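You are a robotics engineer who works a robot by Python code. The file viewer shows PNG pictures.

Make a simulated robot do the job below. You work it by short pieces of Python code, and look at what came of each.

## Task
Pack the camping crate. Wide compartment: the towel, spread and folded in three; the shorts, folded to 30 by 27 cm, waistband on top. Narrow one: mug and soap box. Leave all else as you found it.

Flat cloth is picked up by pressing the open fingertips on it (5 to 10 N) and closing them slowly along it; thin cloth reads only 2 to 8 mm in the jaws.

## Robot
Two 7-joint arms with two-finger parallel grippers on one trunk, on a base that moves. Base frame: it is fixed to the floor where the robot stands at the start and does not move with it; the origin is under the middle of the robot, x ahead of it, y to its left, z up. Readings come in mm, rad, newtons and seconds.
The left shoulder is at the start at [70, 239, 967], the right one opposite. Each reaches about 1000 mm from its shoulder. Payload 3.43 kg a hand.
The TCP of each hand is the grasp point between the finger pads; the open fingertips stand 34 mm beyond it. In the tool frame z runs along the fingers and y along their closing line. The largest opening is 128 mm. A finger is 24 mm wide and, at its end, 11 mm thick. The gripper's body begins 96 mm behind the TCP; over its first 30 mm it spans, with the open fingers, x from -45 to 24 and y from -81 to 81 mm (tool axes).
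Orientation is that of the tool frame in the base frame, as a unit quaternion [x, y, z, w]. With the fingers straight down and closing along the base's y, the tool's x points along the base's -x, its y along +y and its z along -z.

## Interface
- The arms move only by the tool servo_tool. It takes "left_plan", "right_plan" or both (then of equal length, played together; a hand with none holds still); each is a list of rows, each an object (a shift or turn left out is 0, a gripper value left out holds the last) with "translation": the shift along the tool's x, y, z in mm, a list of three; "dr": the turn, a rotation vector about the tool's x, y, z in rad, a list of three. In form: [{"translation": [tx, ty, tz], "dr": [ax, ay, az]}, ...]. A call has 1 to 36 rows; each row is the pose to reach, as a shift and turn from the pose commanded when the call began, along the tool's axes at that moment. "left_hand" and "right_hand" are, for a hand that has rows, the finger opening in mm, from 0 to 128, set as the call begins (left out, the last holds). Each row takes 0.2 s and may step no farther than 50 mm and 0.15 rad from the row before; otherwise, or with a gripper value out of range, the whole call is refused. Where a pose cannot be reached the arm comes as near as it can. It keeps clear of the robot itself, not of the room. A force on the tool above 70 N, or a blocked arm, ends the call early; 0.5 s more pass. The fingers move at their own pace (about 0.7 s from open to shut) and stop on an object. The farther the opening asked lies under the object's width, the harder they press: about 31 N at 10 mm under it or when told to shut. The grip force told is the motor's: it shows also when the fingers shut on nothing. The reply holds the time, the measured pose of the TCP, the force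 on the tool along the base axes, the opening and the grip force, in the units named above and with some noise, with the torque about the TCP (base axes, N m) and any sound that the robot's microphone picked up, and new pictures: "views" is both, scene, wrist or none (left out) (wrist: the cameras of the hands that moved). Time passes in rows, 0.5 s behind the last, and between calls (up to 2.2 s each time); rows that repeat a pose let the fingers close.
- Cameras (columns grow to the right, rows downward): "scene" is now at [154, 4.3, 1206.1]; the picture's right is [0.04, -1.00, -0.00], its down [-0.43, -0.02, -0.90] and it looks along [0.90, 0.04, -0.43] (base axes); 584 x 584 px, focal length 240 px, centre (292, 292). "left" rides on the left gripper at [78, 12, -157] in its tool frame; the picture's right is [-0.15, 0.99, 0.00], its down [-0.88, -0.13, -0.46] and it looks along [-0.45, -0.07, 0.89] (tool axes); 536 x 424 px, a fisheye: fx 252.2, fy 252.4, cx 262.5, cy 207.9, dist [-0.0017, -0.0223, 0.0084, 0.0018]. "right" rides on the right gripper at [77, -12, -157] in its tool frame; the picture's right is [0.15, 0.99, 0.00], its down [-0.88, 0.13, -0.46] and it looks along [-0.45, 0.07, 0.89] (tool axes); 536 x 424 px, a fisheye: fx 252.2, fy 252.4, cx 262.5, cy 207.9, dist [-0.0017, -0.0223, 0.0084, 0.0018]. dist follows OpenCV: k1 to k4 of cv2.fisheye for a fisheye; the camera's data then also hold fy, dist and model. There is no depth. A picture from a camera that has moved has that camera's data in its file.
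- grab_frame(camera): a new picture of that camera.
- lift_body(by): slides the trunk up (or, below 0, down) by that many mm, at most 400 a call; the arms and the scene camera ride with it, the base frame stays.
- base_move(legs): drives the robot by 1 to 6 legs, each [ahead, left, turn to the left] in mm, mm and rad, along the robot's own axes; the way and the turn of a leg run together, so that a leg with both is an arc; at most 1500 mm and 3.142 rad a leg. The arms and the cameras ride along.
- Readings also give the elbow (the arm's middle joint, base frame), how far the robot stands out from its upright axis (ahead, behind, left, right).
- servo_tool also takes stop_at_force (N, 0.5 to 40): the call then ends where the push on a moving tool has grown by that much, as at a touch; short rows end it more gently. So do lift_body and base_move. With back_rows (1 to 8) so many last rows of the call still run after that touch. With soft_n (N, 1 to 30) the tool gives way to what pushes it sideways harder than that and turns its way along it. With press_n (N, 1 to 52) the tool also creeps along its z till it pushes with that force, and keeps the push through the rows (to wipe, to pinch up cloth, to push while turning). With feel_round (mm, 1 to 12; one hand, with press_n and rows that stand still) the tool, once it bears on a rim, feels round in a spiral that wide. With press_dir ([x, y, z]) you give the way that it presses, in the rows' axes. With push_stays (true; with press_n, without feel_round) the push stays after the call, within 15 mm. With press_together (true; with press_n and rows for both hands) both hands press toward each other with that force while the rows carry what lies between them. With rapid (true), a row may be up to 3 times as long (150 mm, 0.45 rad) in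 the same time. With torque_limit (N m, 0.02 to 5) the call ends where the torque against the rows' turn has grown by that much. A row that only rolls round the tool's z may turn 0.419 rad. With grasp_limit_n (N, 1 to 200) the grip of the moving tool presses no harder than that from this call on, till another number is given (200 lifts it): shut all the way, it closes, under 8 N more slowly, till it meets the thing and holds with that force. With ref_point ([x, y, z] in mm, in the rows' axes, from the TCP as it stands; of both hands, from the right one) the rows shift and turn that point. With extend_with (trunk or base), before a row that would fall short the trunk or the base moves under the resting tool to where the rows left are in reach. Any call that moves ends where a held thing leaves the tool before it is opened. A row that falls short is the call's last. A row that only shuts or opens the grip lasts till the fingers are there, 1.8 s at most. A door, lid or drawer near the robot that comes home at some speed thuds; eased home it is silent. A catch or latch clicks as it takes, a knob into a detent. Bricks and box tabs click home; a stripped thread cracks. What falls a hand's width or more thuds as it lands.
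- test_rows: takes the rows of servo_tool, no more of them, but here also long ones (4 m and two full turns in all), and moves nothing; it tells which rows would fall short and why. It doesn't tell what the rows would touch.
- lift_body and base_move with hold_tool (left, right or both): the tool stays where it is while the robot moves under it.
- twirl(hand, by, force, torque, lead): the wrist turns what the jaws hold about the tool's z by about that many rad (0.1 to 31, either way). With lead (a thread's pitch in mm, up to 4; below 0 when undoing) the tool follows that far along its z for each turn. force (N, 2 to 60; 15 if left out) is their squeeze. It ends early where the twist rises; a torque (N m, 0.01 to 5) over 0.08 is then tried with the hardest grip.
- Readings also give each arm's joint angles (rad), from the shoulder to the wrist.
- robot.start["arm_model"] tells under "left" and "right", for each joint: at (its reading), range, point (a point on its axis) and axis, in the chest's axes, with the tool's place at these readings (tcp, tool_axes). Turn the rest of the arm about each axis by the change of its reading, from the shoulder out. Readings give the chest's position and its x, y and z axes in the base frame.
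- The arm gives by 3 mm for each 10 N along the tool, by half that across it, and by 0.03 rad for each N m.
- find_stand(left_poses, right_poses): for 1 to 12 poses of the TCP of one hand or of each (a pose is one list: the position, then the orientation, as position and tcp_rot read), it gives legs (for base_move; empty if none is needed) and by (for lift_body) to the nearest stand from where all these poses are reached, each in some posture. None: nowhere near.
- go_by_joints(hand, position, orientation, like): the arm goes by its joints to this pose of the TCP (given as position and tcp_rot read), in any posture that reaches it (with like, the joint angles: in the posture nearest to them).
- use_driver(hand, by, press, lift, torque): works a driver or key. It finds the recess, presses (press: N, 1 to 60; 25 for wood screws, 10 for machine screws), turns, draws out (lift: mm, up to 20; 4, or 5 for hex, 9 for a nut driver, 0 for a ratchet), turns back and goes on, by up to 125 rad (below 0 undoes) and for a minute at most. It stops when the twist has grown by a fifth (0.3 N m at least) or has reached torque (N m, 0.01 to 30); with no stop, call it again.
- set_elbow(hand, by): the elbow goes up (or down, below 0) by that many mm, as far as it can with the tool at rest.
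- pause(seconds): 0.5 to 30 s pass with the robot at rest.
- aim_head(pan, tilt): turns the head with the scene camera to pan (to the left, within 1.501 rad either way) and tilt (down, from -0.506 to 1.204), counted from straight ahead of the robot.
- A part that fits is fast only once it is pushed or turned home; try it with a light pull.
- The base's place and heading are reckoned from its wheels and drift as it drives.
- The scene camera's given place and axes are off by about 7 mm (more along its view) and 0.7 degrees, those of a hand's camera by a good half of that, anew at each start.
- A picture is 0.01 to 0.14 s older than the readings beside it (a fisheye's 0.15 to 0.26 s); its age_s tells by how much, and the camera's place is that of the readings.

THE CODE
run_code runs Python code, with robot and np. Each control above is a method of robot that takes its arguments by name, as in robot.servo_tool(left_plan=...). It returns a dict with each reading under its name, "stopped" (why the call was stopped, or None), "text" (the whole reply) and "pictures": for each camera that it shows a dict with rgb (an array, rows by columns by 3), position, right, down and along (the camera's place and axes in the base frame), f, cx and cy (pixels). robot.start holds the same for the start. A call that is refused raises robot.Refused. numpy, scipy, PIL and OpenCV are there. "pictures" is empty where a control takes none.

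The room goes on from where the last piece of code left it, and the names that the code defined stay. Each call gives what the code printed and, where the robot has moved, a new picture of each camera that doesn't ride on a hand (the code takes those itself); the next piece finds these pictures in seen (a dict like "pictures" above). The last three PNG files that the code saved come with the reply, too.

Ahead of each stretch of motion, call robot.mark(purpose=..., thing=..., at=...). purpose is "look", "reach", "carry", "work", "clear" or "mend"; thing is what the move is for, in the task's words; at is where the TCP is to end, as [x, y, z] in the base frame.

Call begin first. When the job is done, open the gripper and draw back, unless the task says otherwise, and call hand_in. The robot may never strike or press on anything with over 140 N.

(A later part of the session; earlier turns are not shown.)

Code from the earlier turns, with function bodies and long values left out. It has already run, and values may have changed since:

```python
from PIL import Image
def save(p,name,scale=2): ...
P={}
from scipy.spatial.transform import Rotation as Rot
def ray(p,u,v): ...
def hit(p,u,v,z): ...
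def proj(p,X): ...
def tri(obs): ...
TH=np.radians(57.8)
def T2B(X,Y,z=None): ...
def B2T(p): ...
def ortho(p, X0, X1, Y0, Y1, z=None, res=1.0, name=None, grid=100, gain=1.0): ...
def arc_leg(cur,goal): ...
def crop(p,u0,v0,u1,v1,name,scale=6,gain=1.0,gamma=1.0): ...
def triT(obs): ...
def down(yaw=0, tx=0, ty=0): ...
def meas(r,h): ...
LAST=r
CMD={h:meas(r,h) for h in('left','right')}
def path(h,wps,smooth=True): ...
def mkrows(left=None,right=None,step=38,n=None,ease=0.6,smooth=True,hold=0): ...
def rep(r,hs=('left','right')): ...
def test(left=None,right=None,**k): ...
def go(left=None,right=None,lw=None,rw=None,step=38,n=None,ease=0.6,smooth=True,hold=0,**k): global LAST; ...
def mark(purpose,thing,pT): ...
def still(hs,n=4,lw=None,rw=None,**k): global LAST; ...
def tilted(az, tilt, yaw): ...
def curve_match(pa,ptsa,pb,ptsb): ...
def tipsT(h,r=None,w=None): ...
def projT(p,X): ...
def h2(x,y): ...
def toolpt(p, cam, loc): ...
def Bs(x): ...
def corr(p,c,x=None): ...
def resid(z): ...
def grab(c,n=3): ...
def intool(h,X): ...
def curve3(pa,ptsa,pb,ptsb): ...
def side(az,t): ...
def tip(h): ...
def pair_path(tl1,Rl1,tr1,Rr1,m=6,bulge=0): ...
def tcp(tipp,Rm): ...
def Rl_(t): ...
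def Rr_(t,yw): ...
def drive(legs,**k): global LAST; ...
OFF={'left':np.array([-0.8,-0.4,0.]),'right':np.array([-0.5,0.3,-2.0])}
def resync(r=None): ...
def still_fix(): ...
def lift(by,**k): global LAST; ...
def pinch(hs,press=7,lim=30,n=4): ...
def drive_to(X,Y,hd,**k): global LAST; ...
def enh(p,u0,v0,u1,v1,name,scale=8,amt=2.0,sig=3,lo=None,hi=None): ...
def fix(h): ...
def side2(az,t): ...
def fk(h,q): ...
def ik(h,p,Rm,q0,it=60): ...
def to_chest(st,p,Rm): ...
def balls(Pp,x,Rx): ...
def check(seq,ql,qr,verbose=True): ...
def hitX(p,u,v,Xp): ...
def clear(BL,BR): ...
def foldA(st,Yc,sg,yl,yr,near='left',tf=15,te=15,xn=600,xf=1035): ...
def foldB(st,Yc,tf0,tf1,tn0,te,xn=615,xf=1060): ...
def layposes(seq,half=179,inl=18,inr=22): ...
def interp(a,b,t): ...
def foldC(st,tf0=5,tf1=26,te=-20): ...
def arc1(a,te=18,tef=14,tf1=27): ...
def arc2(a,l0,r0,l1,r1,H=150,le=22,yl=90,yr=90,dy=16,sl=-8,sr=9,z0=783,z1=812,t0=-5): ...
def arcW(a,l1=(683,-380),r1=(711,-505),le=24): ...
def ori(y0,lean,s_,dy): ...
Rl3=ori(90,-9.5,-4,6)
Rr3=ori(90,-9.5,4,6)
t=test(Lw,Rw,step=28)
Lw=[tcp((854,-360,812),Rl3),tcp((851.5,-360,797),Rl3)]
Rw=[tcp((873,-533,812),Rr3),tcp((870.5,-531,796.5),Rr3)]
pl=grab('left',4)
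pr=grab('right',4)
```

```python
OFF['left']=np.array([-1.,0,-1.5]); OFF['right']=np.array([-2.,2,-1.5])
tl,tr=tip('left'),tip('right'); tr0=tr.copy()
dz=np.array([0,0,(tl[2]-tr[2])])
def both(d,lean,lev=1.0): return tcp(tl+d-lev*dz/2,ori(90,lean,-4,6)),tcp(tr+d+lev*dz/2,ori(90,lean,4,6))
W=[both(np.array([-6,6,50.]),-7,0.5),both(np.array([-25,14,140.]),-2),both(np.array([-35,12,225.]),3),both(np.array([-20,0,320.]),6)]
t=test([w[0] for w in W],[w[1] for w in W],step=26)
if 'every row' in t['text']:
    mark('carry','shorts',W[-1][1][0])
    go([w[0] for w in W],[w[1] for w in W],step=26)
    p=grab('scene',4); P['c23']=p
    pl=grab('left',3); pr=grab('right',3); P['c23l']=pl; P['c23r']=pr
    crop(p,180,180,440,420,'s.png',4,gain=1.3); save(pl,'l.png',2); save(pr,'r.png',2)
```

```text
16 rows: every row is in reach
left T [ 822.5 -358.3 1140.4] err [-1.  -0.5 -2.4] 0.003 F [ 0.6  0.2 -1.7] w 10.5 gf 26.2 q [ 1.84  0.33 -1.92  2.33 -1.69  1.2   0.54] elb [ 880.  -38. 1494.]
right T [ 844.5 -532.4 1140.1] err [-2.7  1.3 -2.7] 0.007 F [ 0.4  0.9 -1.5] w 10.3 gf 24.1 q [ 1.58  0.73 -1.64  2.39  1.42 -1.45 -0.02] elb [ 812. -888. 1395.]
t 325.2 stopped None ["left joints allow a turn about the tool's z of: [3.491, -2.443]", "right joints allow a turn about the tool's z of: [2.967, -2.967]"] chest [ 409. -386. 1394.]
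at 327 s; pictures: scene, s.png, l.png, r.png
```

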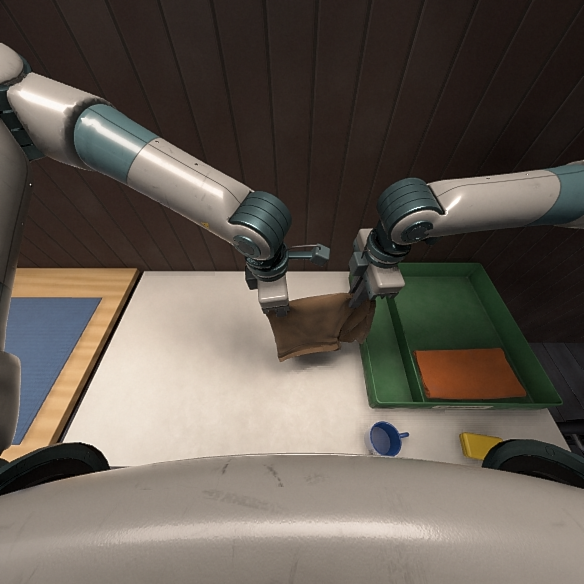

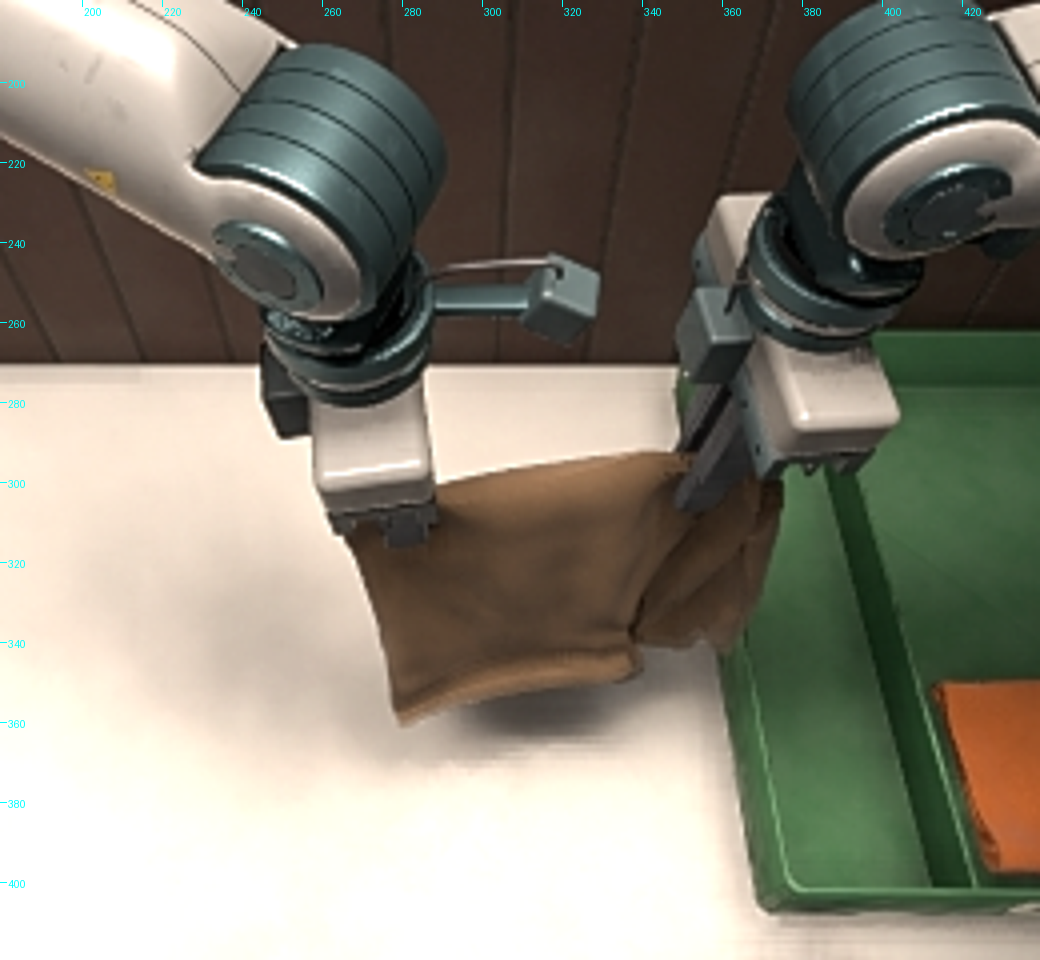

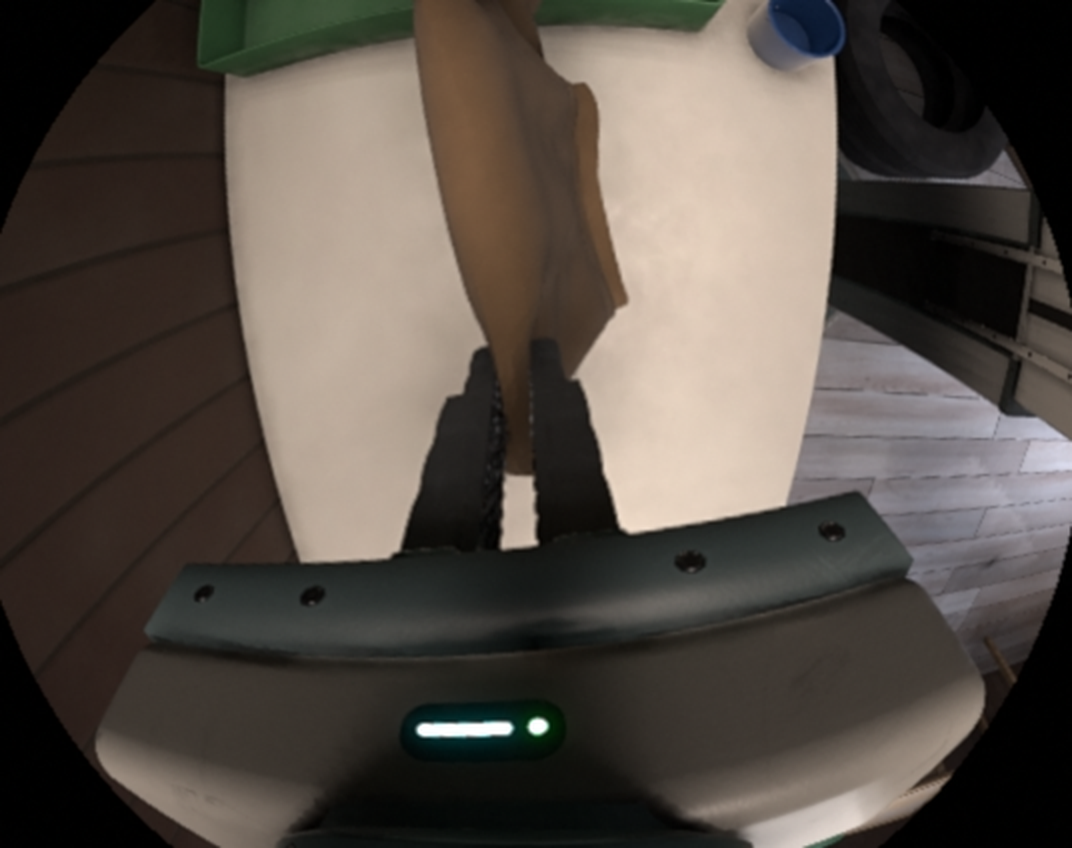

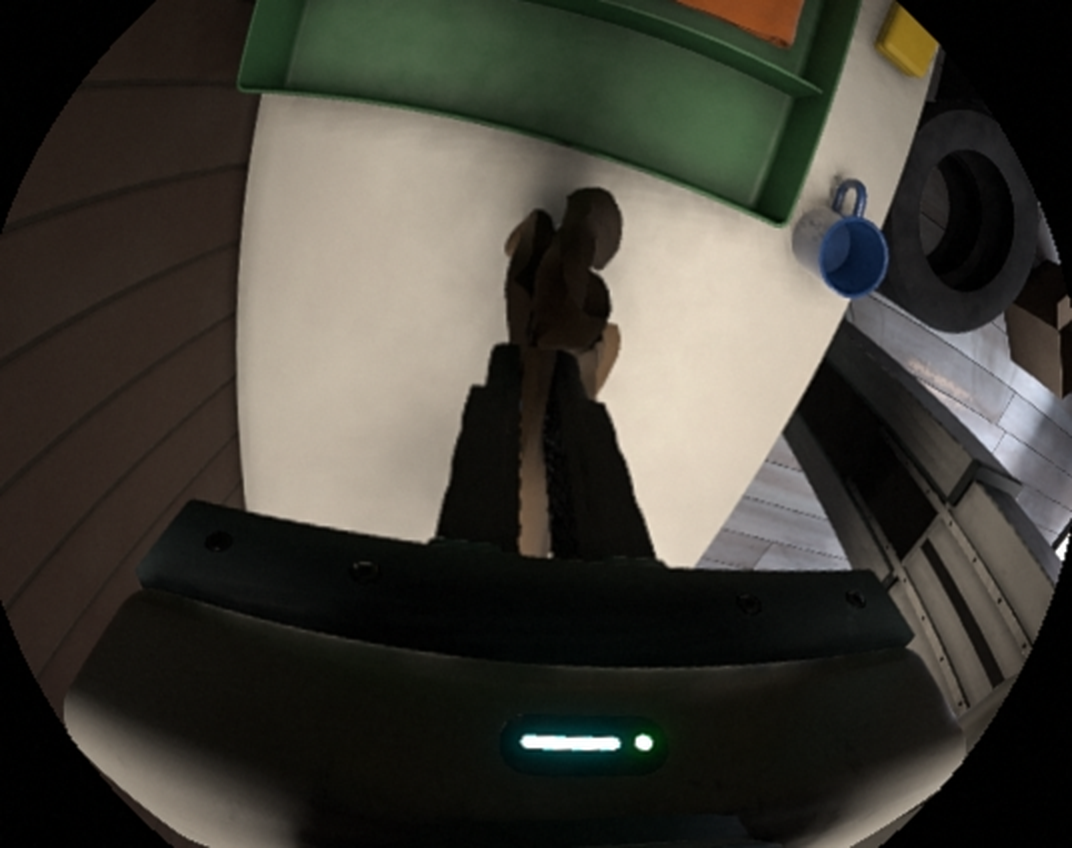

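```python
S,Lc,Rc=P['c23'],P['c23l'],P['c23r']
print(triT([(S,280,360),(Lc,313,151)]),triT([(S,338,348),(Lc,297,45),(Rc,308,165)]),triT([(S,360,343),(Rc,296,94)]))
print(tip('left'),tip('right'))
sp=np.linalg.norm(tip('left')-tip('right')); print(sp)
def pose2(X,z,lean,Yc=-929,ang=-1.):
    c,s_=np.cos(np.radians(ang)),np.sin(np.radians(ang)); d=np.array([-s_,c,0])*sp/2; m=np.array([X,Yc,z],float)
    return tcp(m+d,ori(90,lean,-4,ang-1.5)),tcp(m-d,ori(90,lean,4,ang-1.5))
lay=[(865,1030,6),(905,975,4),(970,915,0),(1040,850,-6),(1098,812,-10),(1135,812,5)]
ql,qr=np.array(LAST['left_joint angles']),np.array(LAST['right_joint angles'])
for st3 in [(505,-550,-18,1394),(500,-540,-12,1394)]:
    print(st3); check([(np.array(st3,float),)+pose2(*w) for w in [(860,1100,6)]+lay],ql,qr)
```

```text
(array([ 767.2, -351.9,  927.7]), [1.6, 1.6]) (array([ 790.4, -508.4,  952.8]), [4.3, 3.8, 3.9]) (array([ 834. , -594.5,  883.7]), [2.8, 2.8])
[ 827.352 -359.739 1109.024] [ 850.5   -531.    1109.024]
172.81784849795704
(505, -550, -18, 1394)
[  0.   0.  37. 179.] [516. 407.] [ 1.8 -0.1 -1.8  1.9 -1.6  1.3  0.7] [ 1.6  1.2 -1.7  2.2  1.5 -1.4 -0.8]
[  0.   0.  37. 183.] [526. 421.] [ 1.7 -0.1 -1.9  1.8 -1.7  1.2  0.7] [ 1.5  1.2 -1.8  2.2  1.4 -1.2 -0.8]
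[  0.   0.  37. 230.] [559. 476.] [ 1.6 -0.1 -2.   1.7 -1.7  1.1  0.6] [ 1.4  1.  -1.8  2.   1.3 -1.2 -0.9]
[  0.   0.  37. 306.] [618. 566.] [ 1.5 -0.1 -2.   1.5 -1.7  1.1  0.3] [ 1.3  0.8 -1.8  1.7  1.4 -1.1 -1. ]
[  0.   0.  37. 290.] [700. 675.] [ 1.3 -0.1 -2.   1.  -1.5  1.1 -0.2] [ 1.3  0.6 -1.8  1.2  1.6 -1.2 -1.2]
[  0.   0.  37. 248.] [765. 757.] [ 1.1 -0.3 -1.9  0.4 -1.3  1.2 -0.7] [ 1.2  0.3 -1.8  0.5  1.7 -1.3 -1.6]
[  0.   0.  37. 273.] [740. 726.] [ 1.2 -0.2 -2.1  0.7 -1.5  1.  -0.3] [ 1.2  0.4 -1.8  0.8  1.6 -1.  -1.4]
(500, -540, -12, 1394)
[  0.   0.  37. 178.] [548. 396.] [ 1.6 -0.2 -1.7  1.7 -1.7  1.4  0.6] [ 1.6  1.4 -1.7  2.3  1.5 -1.4 -0.9]
[  0.   0.  37. 182.] [558. 411.] [ 1.4 -0.2 -1.7  1.7 -1.8  1.5  0.5] [ 1.5  1.3 -1.8  2.2  1.4 -1.2 -0.8]
[  0.   0.  37. 227.] [591. 465.] [ 1.4 -0.2 -1.8  1.6 -1.9  1.4  0.4] [ 1.4  1.2 -1.8  2.   1.3 -1.1 -0.9]
[  0.   0.  37. 281.] [651. 553.] [ 1.3 -0.2 -1.8  1.3 -1.8  1.3  0.1] [ 1.4  1.  -1.9  1.7  1.4 -1.1 -1. ]
[  0.   0.  37. 256.] [732. 661.] [ 1.2 -0.2 -1.8  0.8 -1.7  1.2 -0.3] [ 1.3  0.7 -1.9  1.2  1.6 -1.1 -1.2]
[166.   0. 131. 256.] [760. 742.] [ 1.1 -0.2 -1.8  0.5 -1.5  1.2 -0.5] [ 1.2  0.4 -1.8  0.7  1.8 -1.2 -1.5]
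[ 89.   0.  90. 217.] [768. 712.] [ 1.1 -0.4 -1.8  0.1 -1.7  1.  -0.7] [ 1.2  0.6 -1.8  0.9  1.6 -0.9 -1.4]
at 327 s; pictures: none, as the robot has not moved
```

```python
st3=np.array([512,-556,-20.]); b=LAST['robot x, y, heading']; cur=np.r_[B2T([b[0],b[1],0])[:2],np.degrees(b[2]-TH)]
def body2now(w):
    Q=Rot.from_euler('z',cur[2]-st3[2],degrees=True).as_matrix()
    return (Q@(w[0]-np.r_[st3[:2],0])+np.r_[cur[:2],0],Q@w[1])
wl,wr=[body2now(w) for w in pose2(862,1138,6)]
ml=interp(CMD['left'],wl,0.3); mr=interp(CMD['right'],wr,0.3); ml[0][2]=wl[0][2]-5; mr[0][2]=wr[0][2]-5
print(wl[0],wr[0])
t=test([ml,wl],[mr,wr],step=24)
if 'every row' in t['text']:
    mark('carry','shorts',pose2(1098,812,-6)[1][0])
    go([ml,wl],[mr,wr],step=24)
    r=drive_to(*st3)
    p=grab('scene',4); P['c24']=p
    pl=grab('left',3); pr=grab('right',3); P['c24l']=pl; P['c24r']=pr
    save(p,'s.png',2); save(pl,'l.png',2); save(pr,'r.png',2); print(tip('left'),tip('right'))
```

```text
[ 824.487 -537.851 1171.731] [ 880.694 -706.27  1171.731]
10 rows: every row is in reach
left T [ 823.5 -539.  1169.4] err [-1.  -1.1 -2.3] 0.004 F [ 0.1  0.3 -1.5] w 10.5 gf 24.9 q [ 1.86 -0.09 -1.79  1.93 -1.52  1.26  0.73] elb [ 884. -219. 1508.]
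right T [ 877.4 -705.3 1168.8] err [-3.3  0.9 -2.9] 0.004 F [ 0.5  0.7 -1.3] w 10.3 gf 23.4 q [ 1.63  1.17 -1.61  2.26  1.57 -1.45 -0.78] elb [  667. -1007.  1405.]
t 329.6 stopped None ["left joints allow a turn about the tool's z of: [3.665, -2.269]", "right joints allow a turn about the tool's z of: [3.665, -2.094]"] chest [ 409. -388. 1394.]
left T [ 860.1 -838.7 1169.5] err [-1.3 -0.7 -2.3] 0.006 F [ 0.4 -0.2 -1.4] w 10.5 gf 25.5 q [ 1.86 -0.09 -1.79  1.93 -1.52  1.26  0.74] elb [1023. -558. 1508.]
right T [  856.1 -1013.4  1170.3] err [-2.8  2.  -2.9] 0.006 F [ 0.4 -0.  -1.5] w 10.1 gf 23.8 q [ 1.63  1.17 -1.61  2.26  1.57 -1.45 -0.78] elb [  559. -1231.  1406.]
t 332.4 stopped None [] chest [ 519. -559. 1394.]
robot T [ 513. -557.    0.] -19.6
[ 864.89  -840.416 1138.1  ] [  862.513 -1013.102  1139.5  ]
at 334 s; pictures: scene, s.png, l.png, r.png
```

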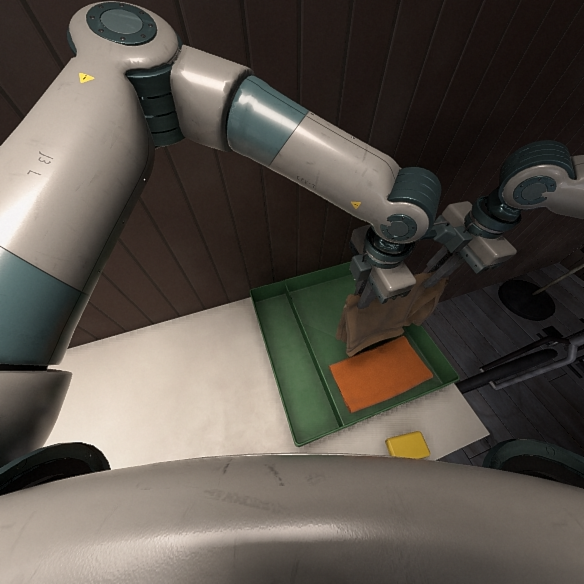

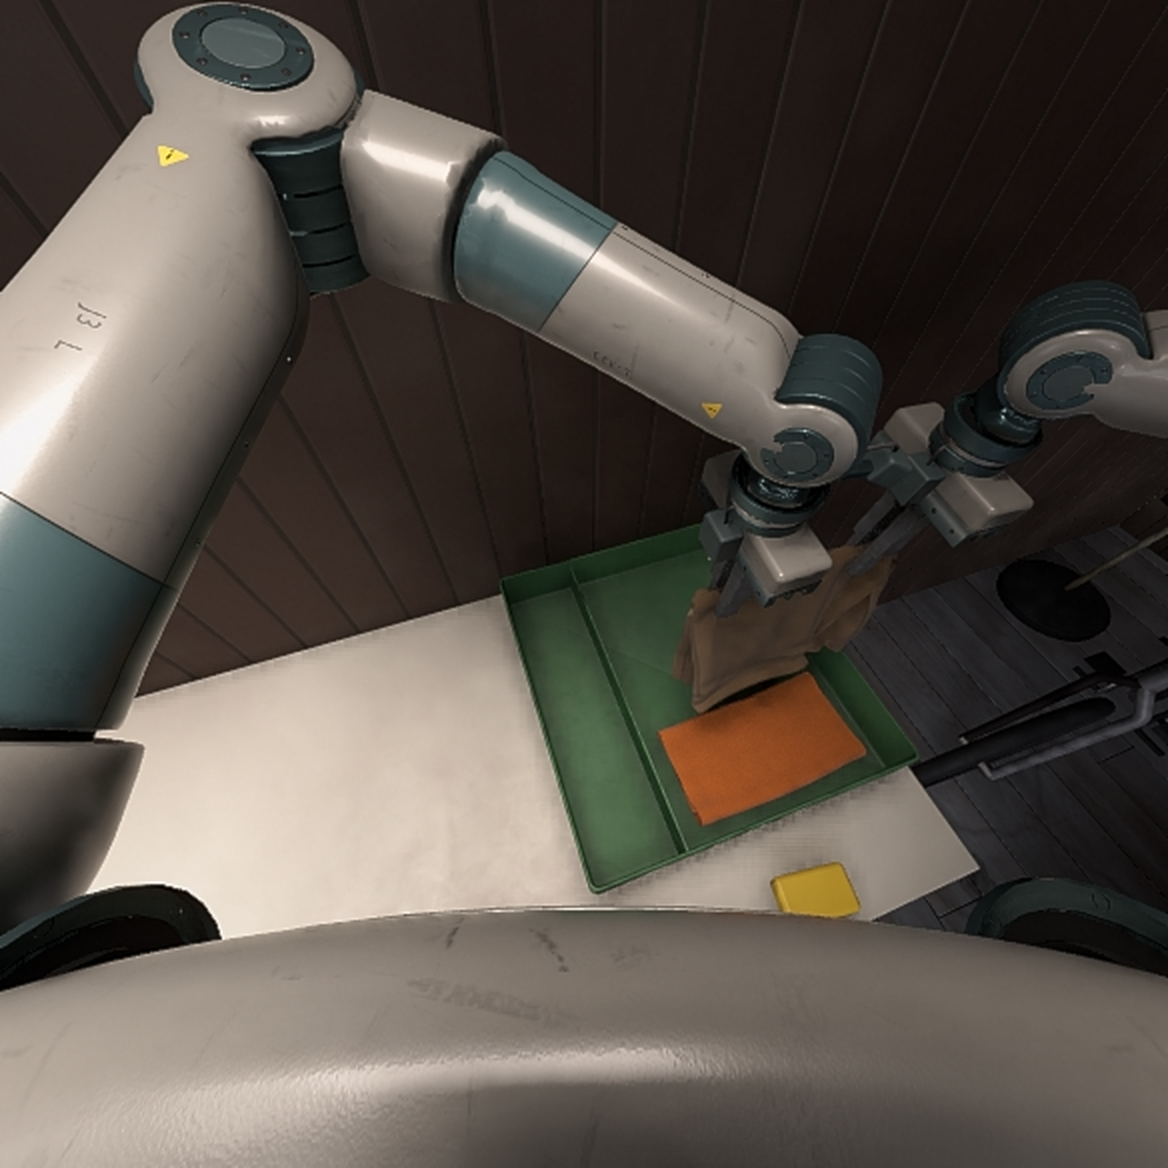

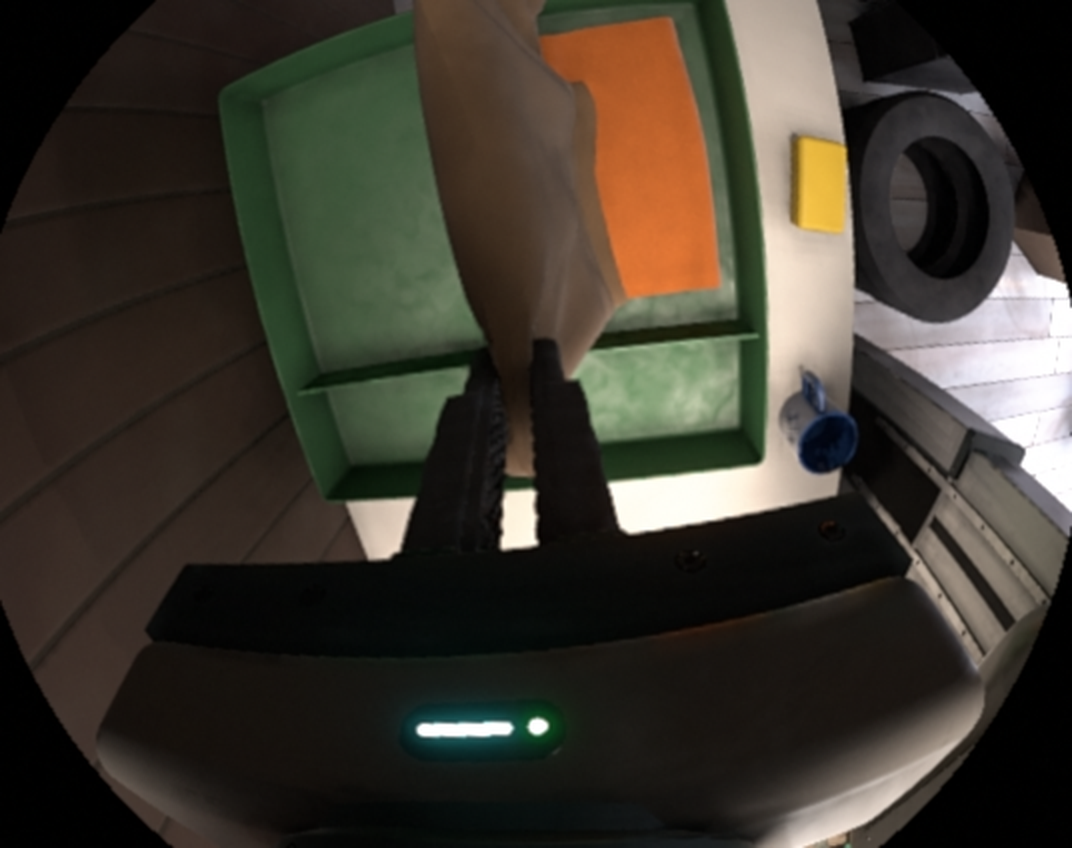

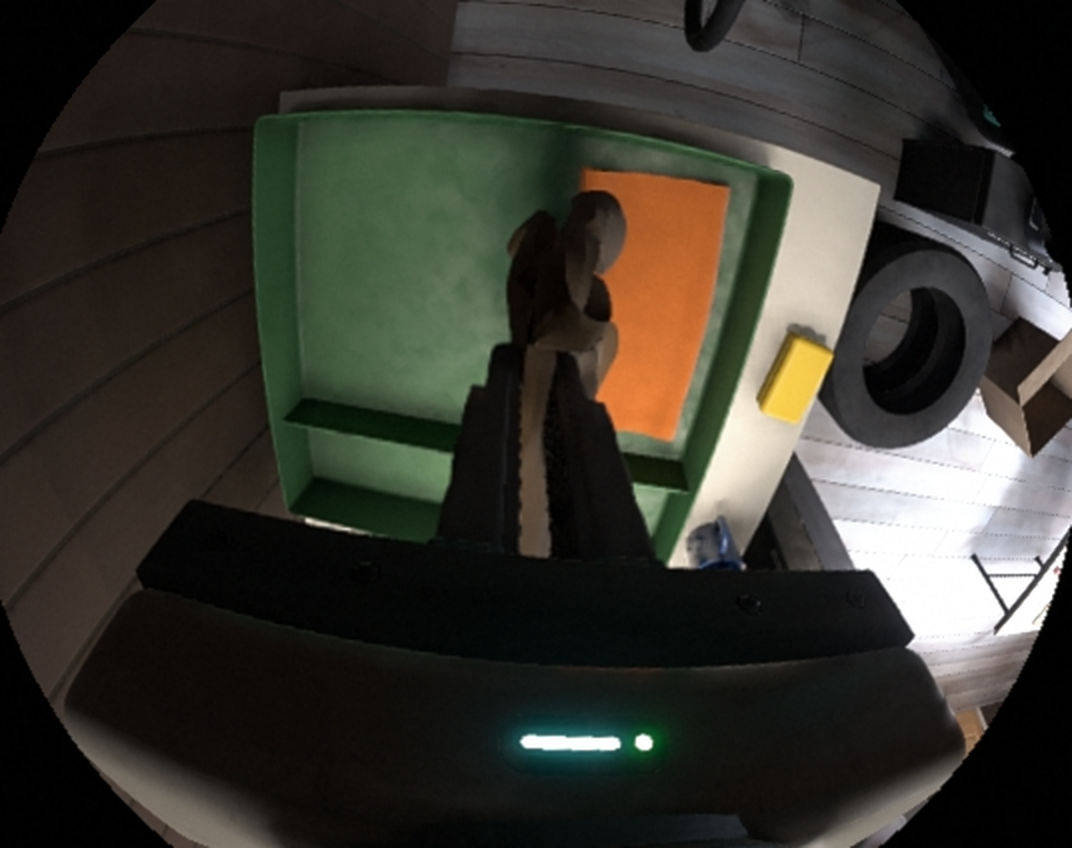

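```python
ortho(P['c24r'],500,1250,-1200,-560,z=784,res=0.8,name='r.png',grid=50,gain=1.4)
ortho(P['c24l'],500,1250,-1200,-560,z=784,res=0.8,name='l.png',grid=50,gain=1.2)
ortho(P['c24'],500,1250,-1200,-560,z=784,res=0.8,name='o.png',grid=50,gain=1.4)
```

```text
at 334 s; pictures: r.png, l.png, o.png
```

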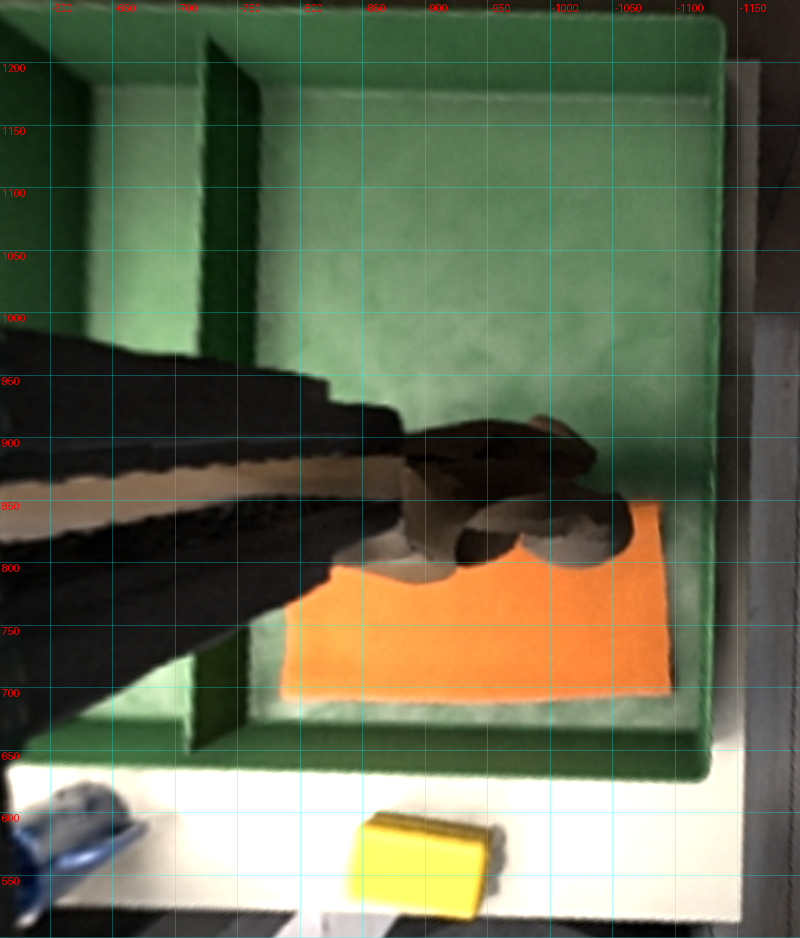

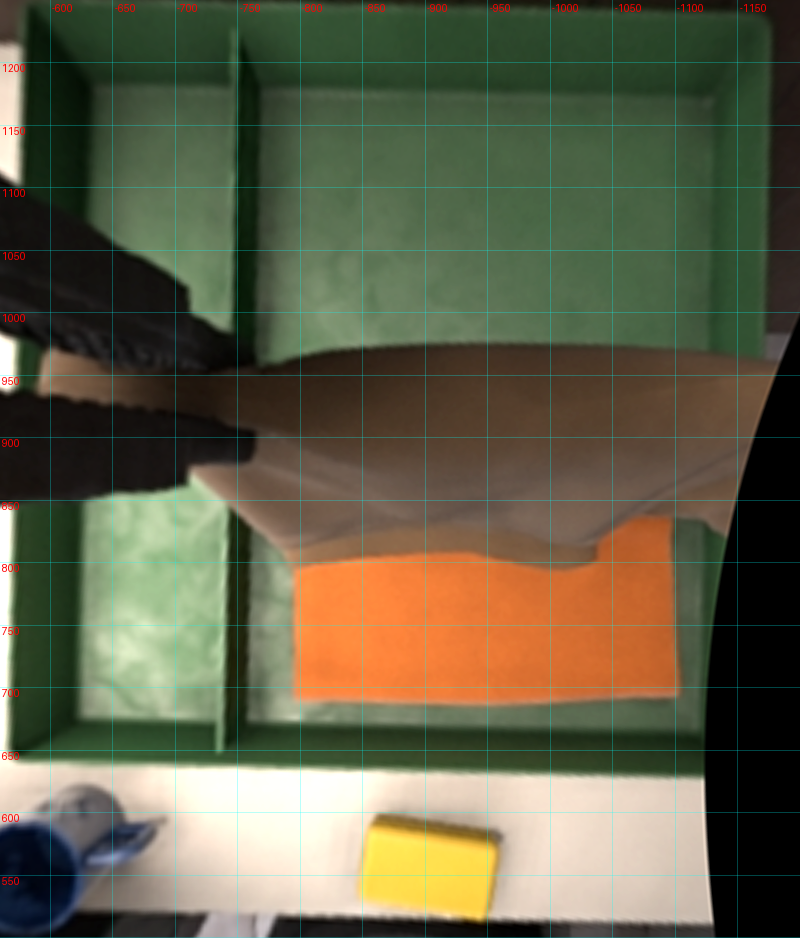

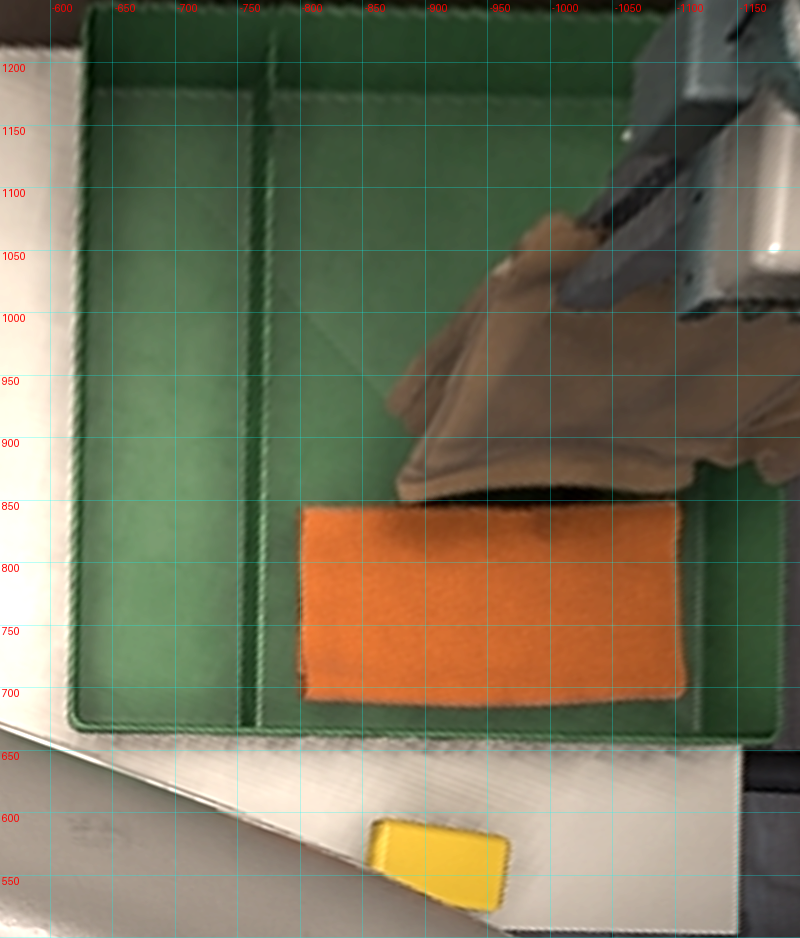

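```python
OFF['left']=np.array([-1.3,-.7,-2.3]); OFF['right']=np.array([-2.8,2,-2.9])
def pose3(X,z,lean): 
    a,b_=pose2(X,z,lean,Yc=-930); return (a[0]-OFF['left'],a[1]),(b_[0]-OFF['right'],b_[1])
lay1=[(860,1060,6),(872,1008,5),(915,983,3),(965,943,0)]
lay2=[(1020,893,-4),(1072,840,-7),(1101,808,-8)]
W=[pose3(*w) for w in lay1+lay2]
t=test([w[0] for w in W],[w[1] for w in W],step=22)
if 'every row' in t['text']:
    mark('carry','shorts',W[-1][1][0])
    go([w[0] for w in W[:4]],[w[1] for w in W[:4]],step=22)
    p=grab('scene',4); P['c25']=p
    pl=grab('left',3); pr=grab('right',3); P['c25l']=pl; P['c25r']=pr
    crop(p,240,220,480,440,'s.png',5,gain=1.5); save(pl,'l.png',2); save(pr,'r.png',2)
```

```text
25 rows: every row is in reach
left T [ 966.9 -843.6  976.4] err [-1.  -3.1 -2.8] 0.006 F [ 0.  -1.7 -1. ] w 10.5 gf 26.1 q [ 1.54 -0.02 -2.03  1.59 -1.66  1.05  0.37] elb [1051. -534. 1364.]
right T [  964.1 -1021.1   976.5] err [-2.1 -0.3 -3.3] 0.006 F [ 0.1  1.6 -0.5] w 10.3 gf 23.8 q [ 1.34  0.86 -1.73  1.77  1.4  -1.24 -0.93] elb [  676. -1190.  1319.]
t 336.9 stopped None ["left joints allow a turn about the tool's z of: [3.316, -2.618]", "right joints allow a turn about the tool's z of: [4.014, -2.094]"] chest [ 521. -560. 1393.]
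at 337 s; pictures: scene, s.png, l.png, r.png
```

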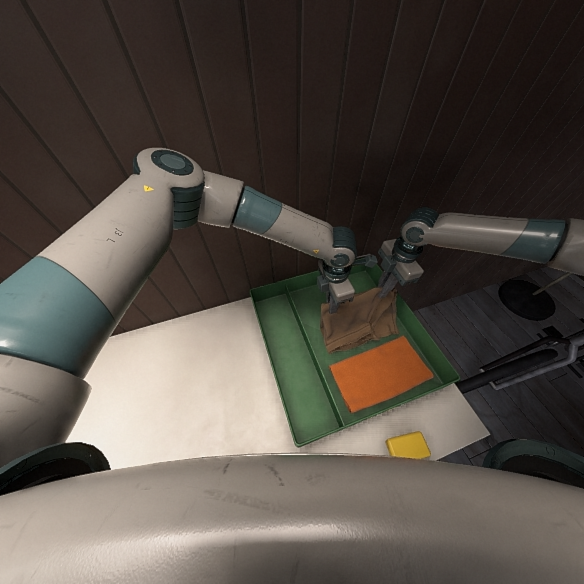

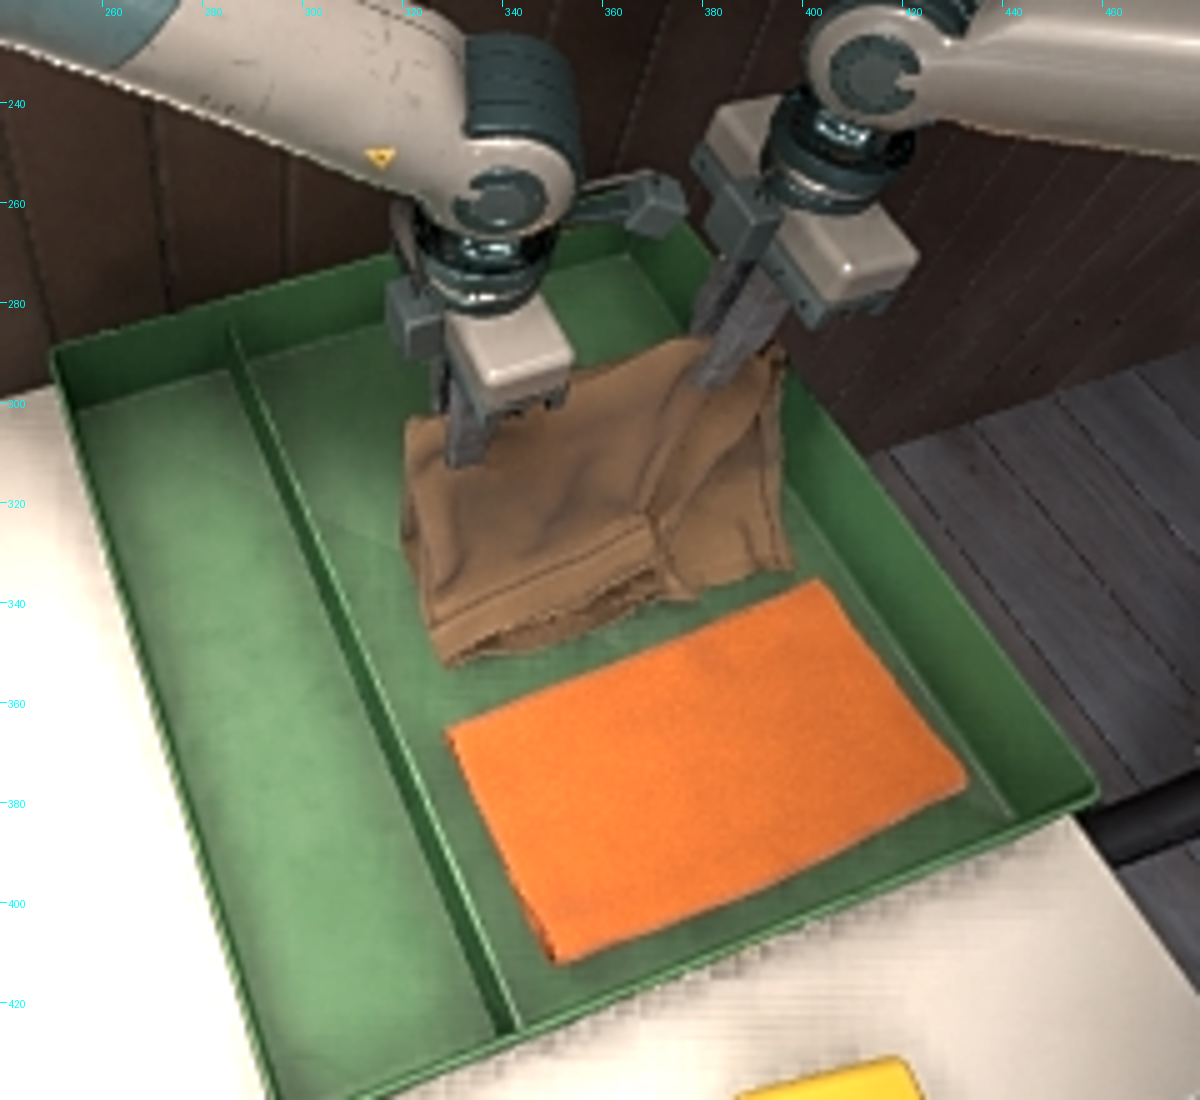

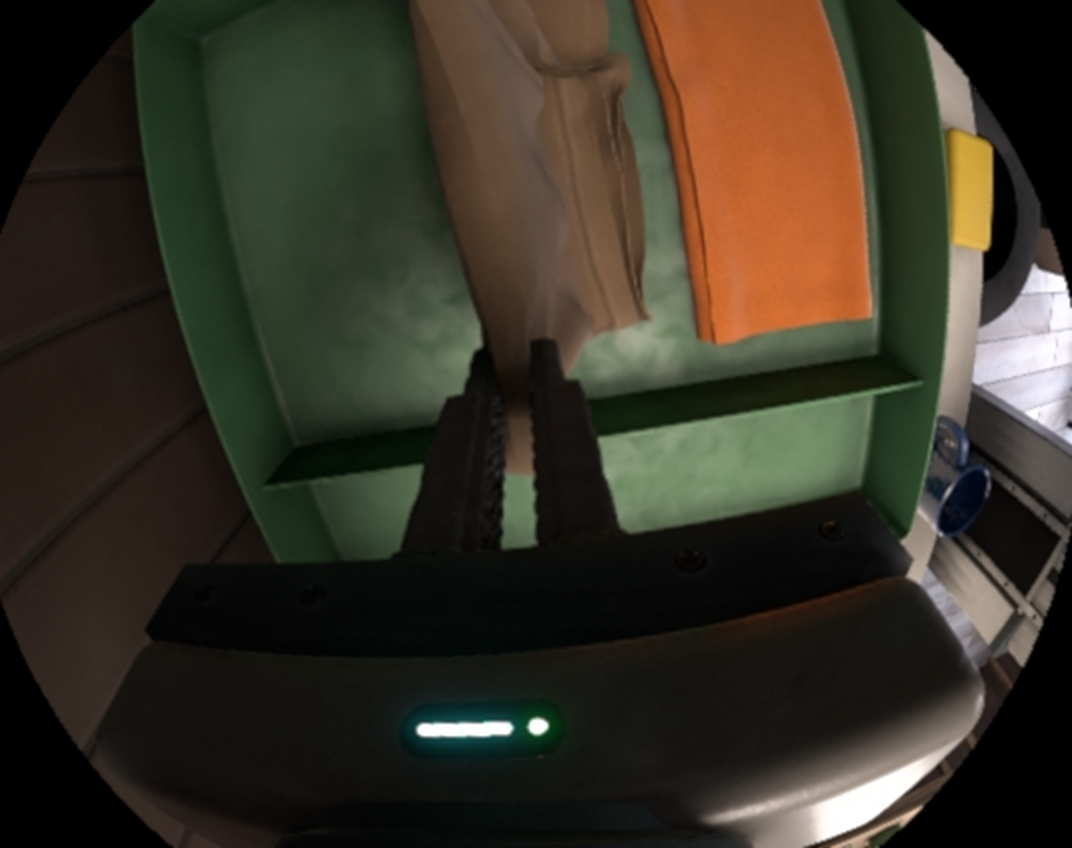

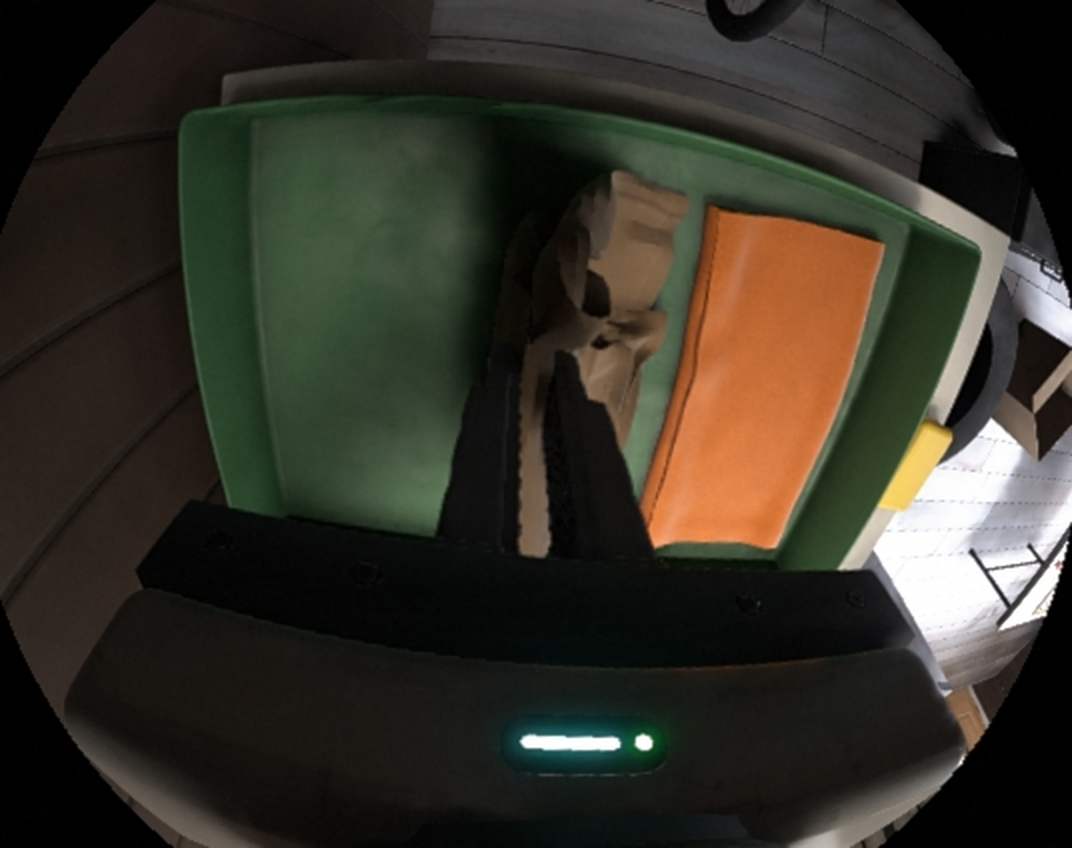

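```python
ortho(P['c25'],780,1200,-1160,-740,z=790,res=0.5,name='o.png',grid=20,gain=1.5)
ortho(P['c25l'],780,1200,-1160,-740,z=790,res=0.5,name='l.png',grid=20,gain=1.3)
ortho(P['c25r'],780,1200,-1160,-740,z=790,res=0.5,name='r.png',grid=20,gain=2)
```

```text
at 337 s; pictures: o.png, l.png, r.png
```

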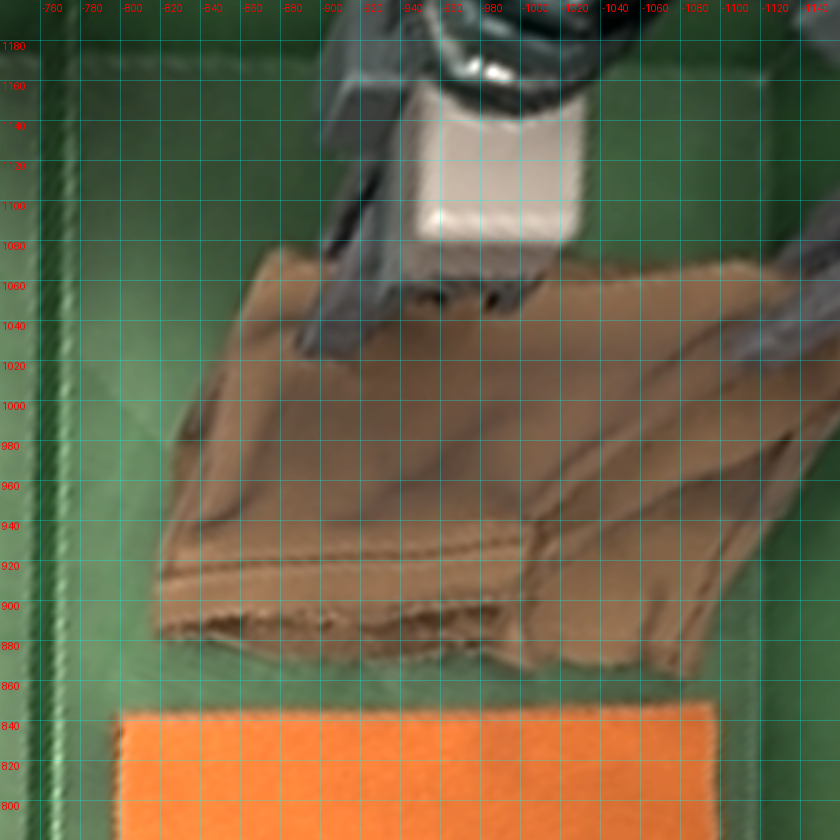

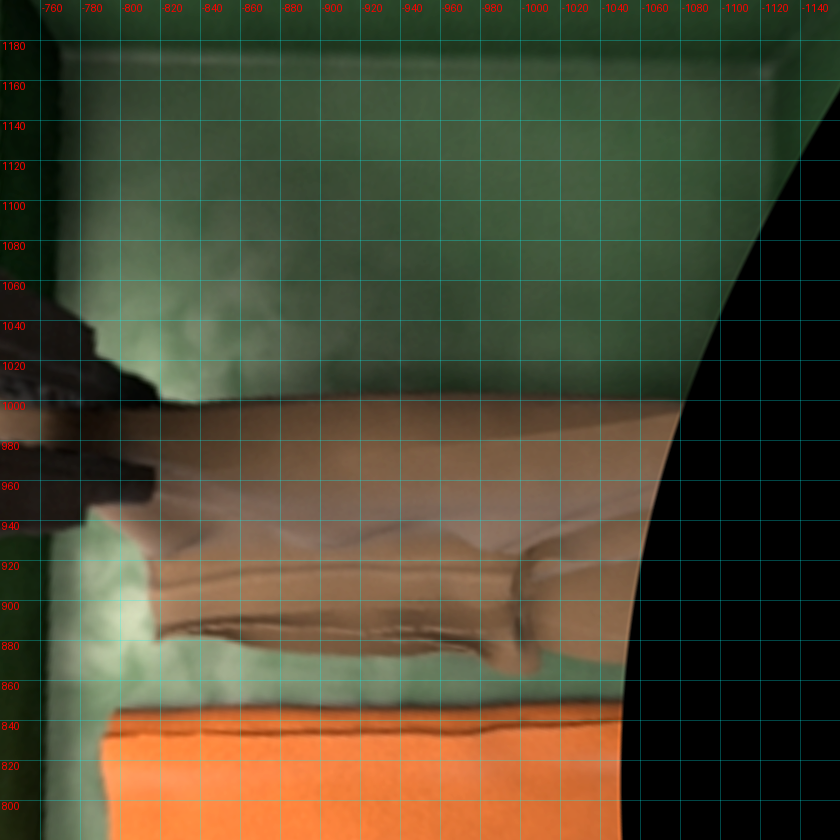

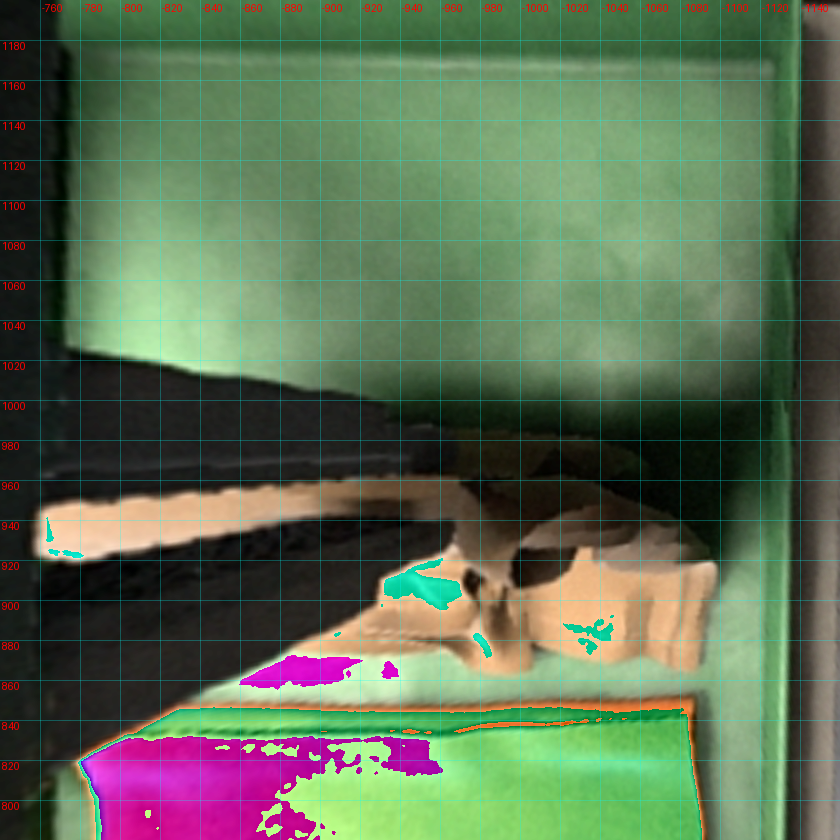

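```python
OFF['left']=np.array([-1.,-2.5,-2.8]); OFF['right']=np.array([-2.1,0,-3.3])
lay2=[(1020,893,-4),(1072,840,-7),(1102,808,-8)]
W=[pose3(*w) for w in lay2]
t=test([w[0] for w in W],[w[1] for w in W],step=20)
if 'every row' in t['text']:
    mark('carry','shorts',W[-1][1][0])
    go([w[0] for w in W],[w[1] for w in W],step=20)
    p=grab('scene',4); P['c26']=p
    pl=grab('left',3); pr=grab('right',3); P['c26l']=pl; P['c26r']=pr
    ortho(p,780,1200,-1160,-740,z=795,res=0.5,name='o.png',grid=20,gain=1.3); save(pl,'l.png',2); save(pr,'r.png',2)
```

```text
12 rows: every row is in reach
left T [1108.4 -842.7  842.8] err [-0.9 -3.7 -1.6] 0.007 F [-0.5 -2.2  0. ] w 10.5 gf 25.1 q [ 1.21 -0.1  -1.93  0.72 -1.41  1.08 -0.47] elb [1007. -554. 1235.]
right T [ 1106.2 -1020.1   841.3] err [-1.  -1.1 -3.6] 0.007 F [-0.5  1.4  0.3] w 10.3 gf 24.9 q [ 1.17  0.3  -1.68  0.68  1.57 -1.25 -1.48] elb [  829. -1025.  1226.]
t 341.1 stopped None ["left joints allow a turn about the tool's z of: [2.443, -3.491]", "right joints allow a turn about the tool's z of: [4.538, -1.396]"] chest [ 521. -560. 1394.]
at 341 s; pictures: scene, o.png, l.png, r.png
```

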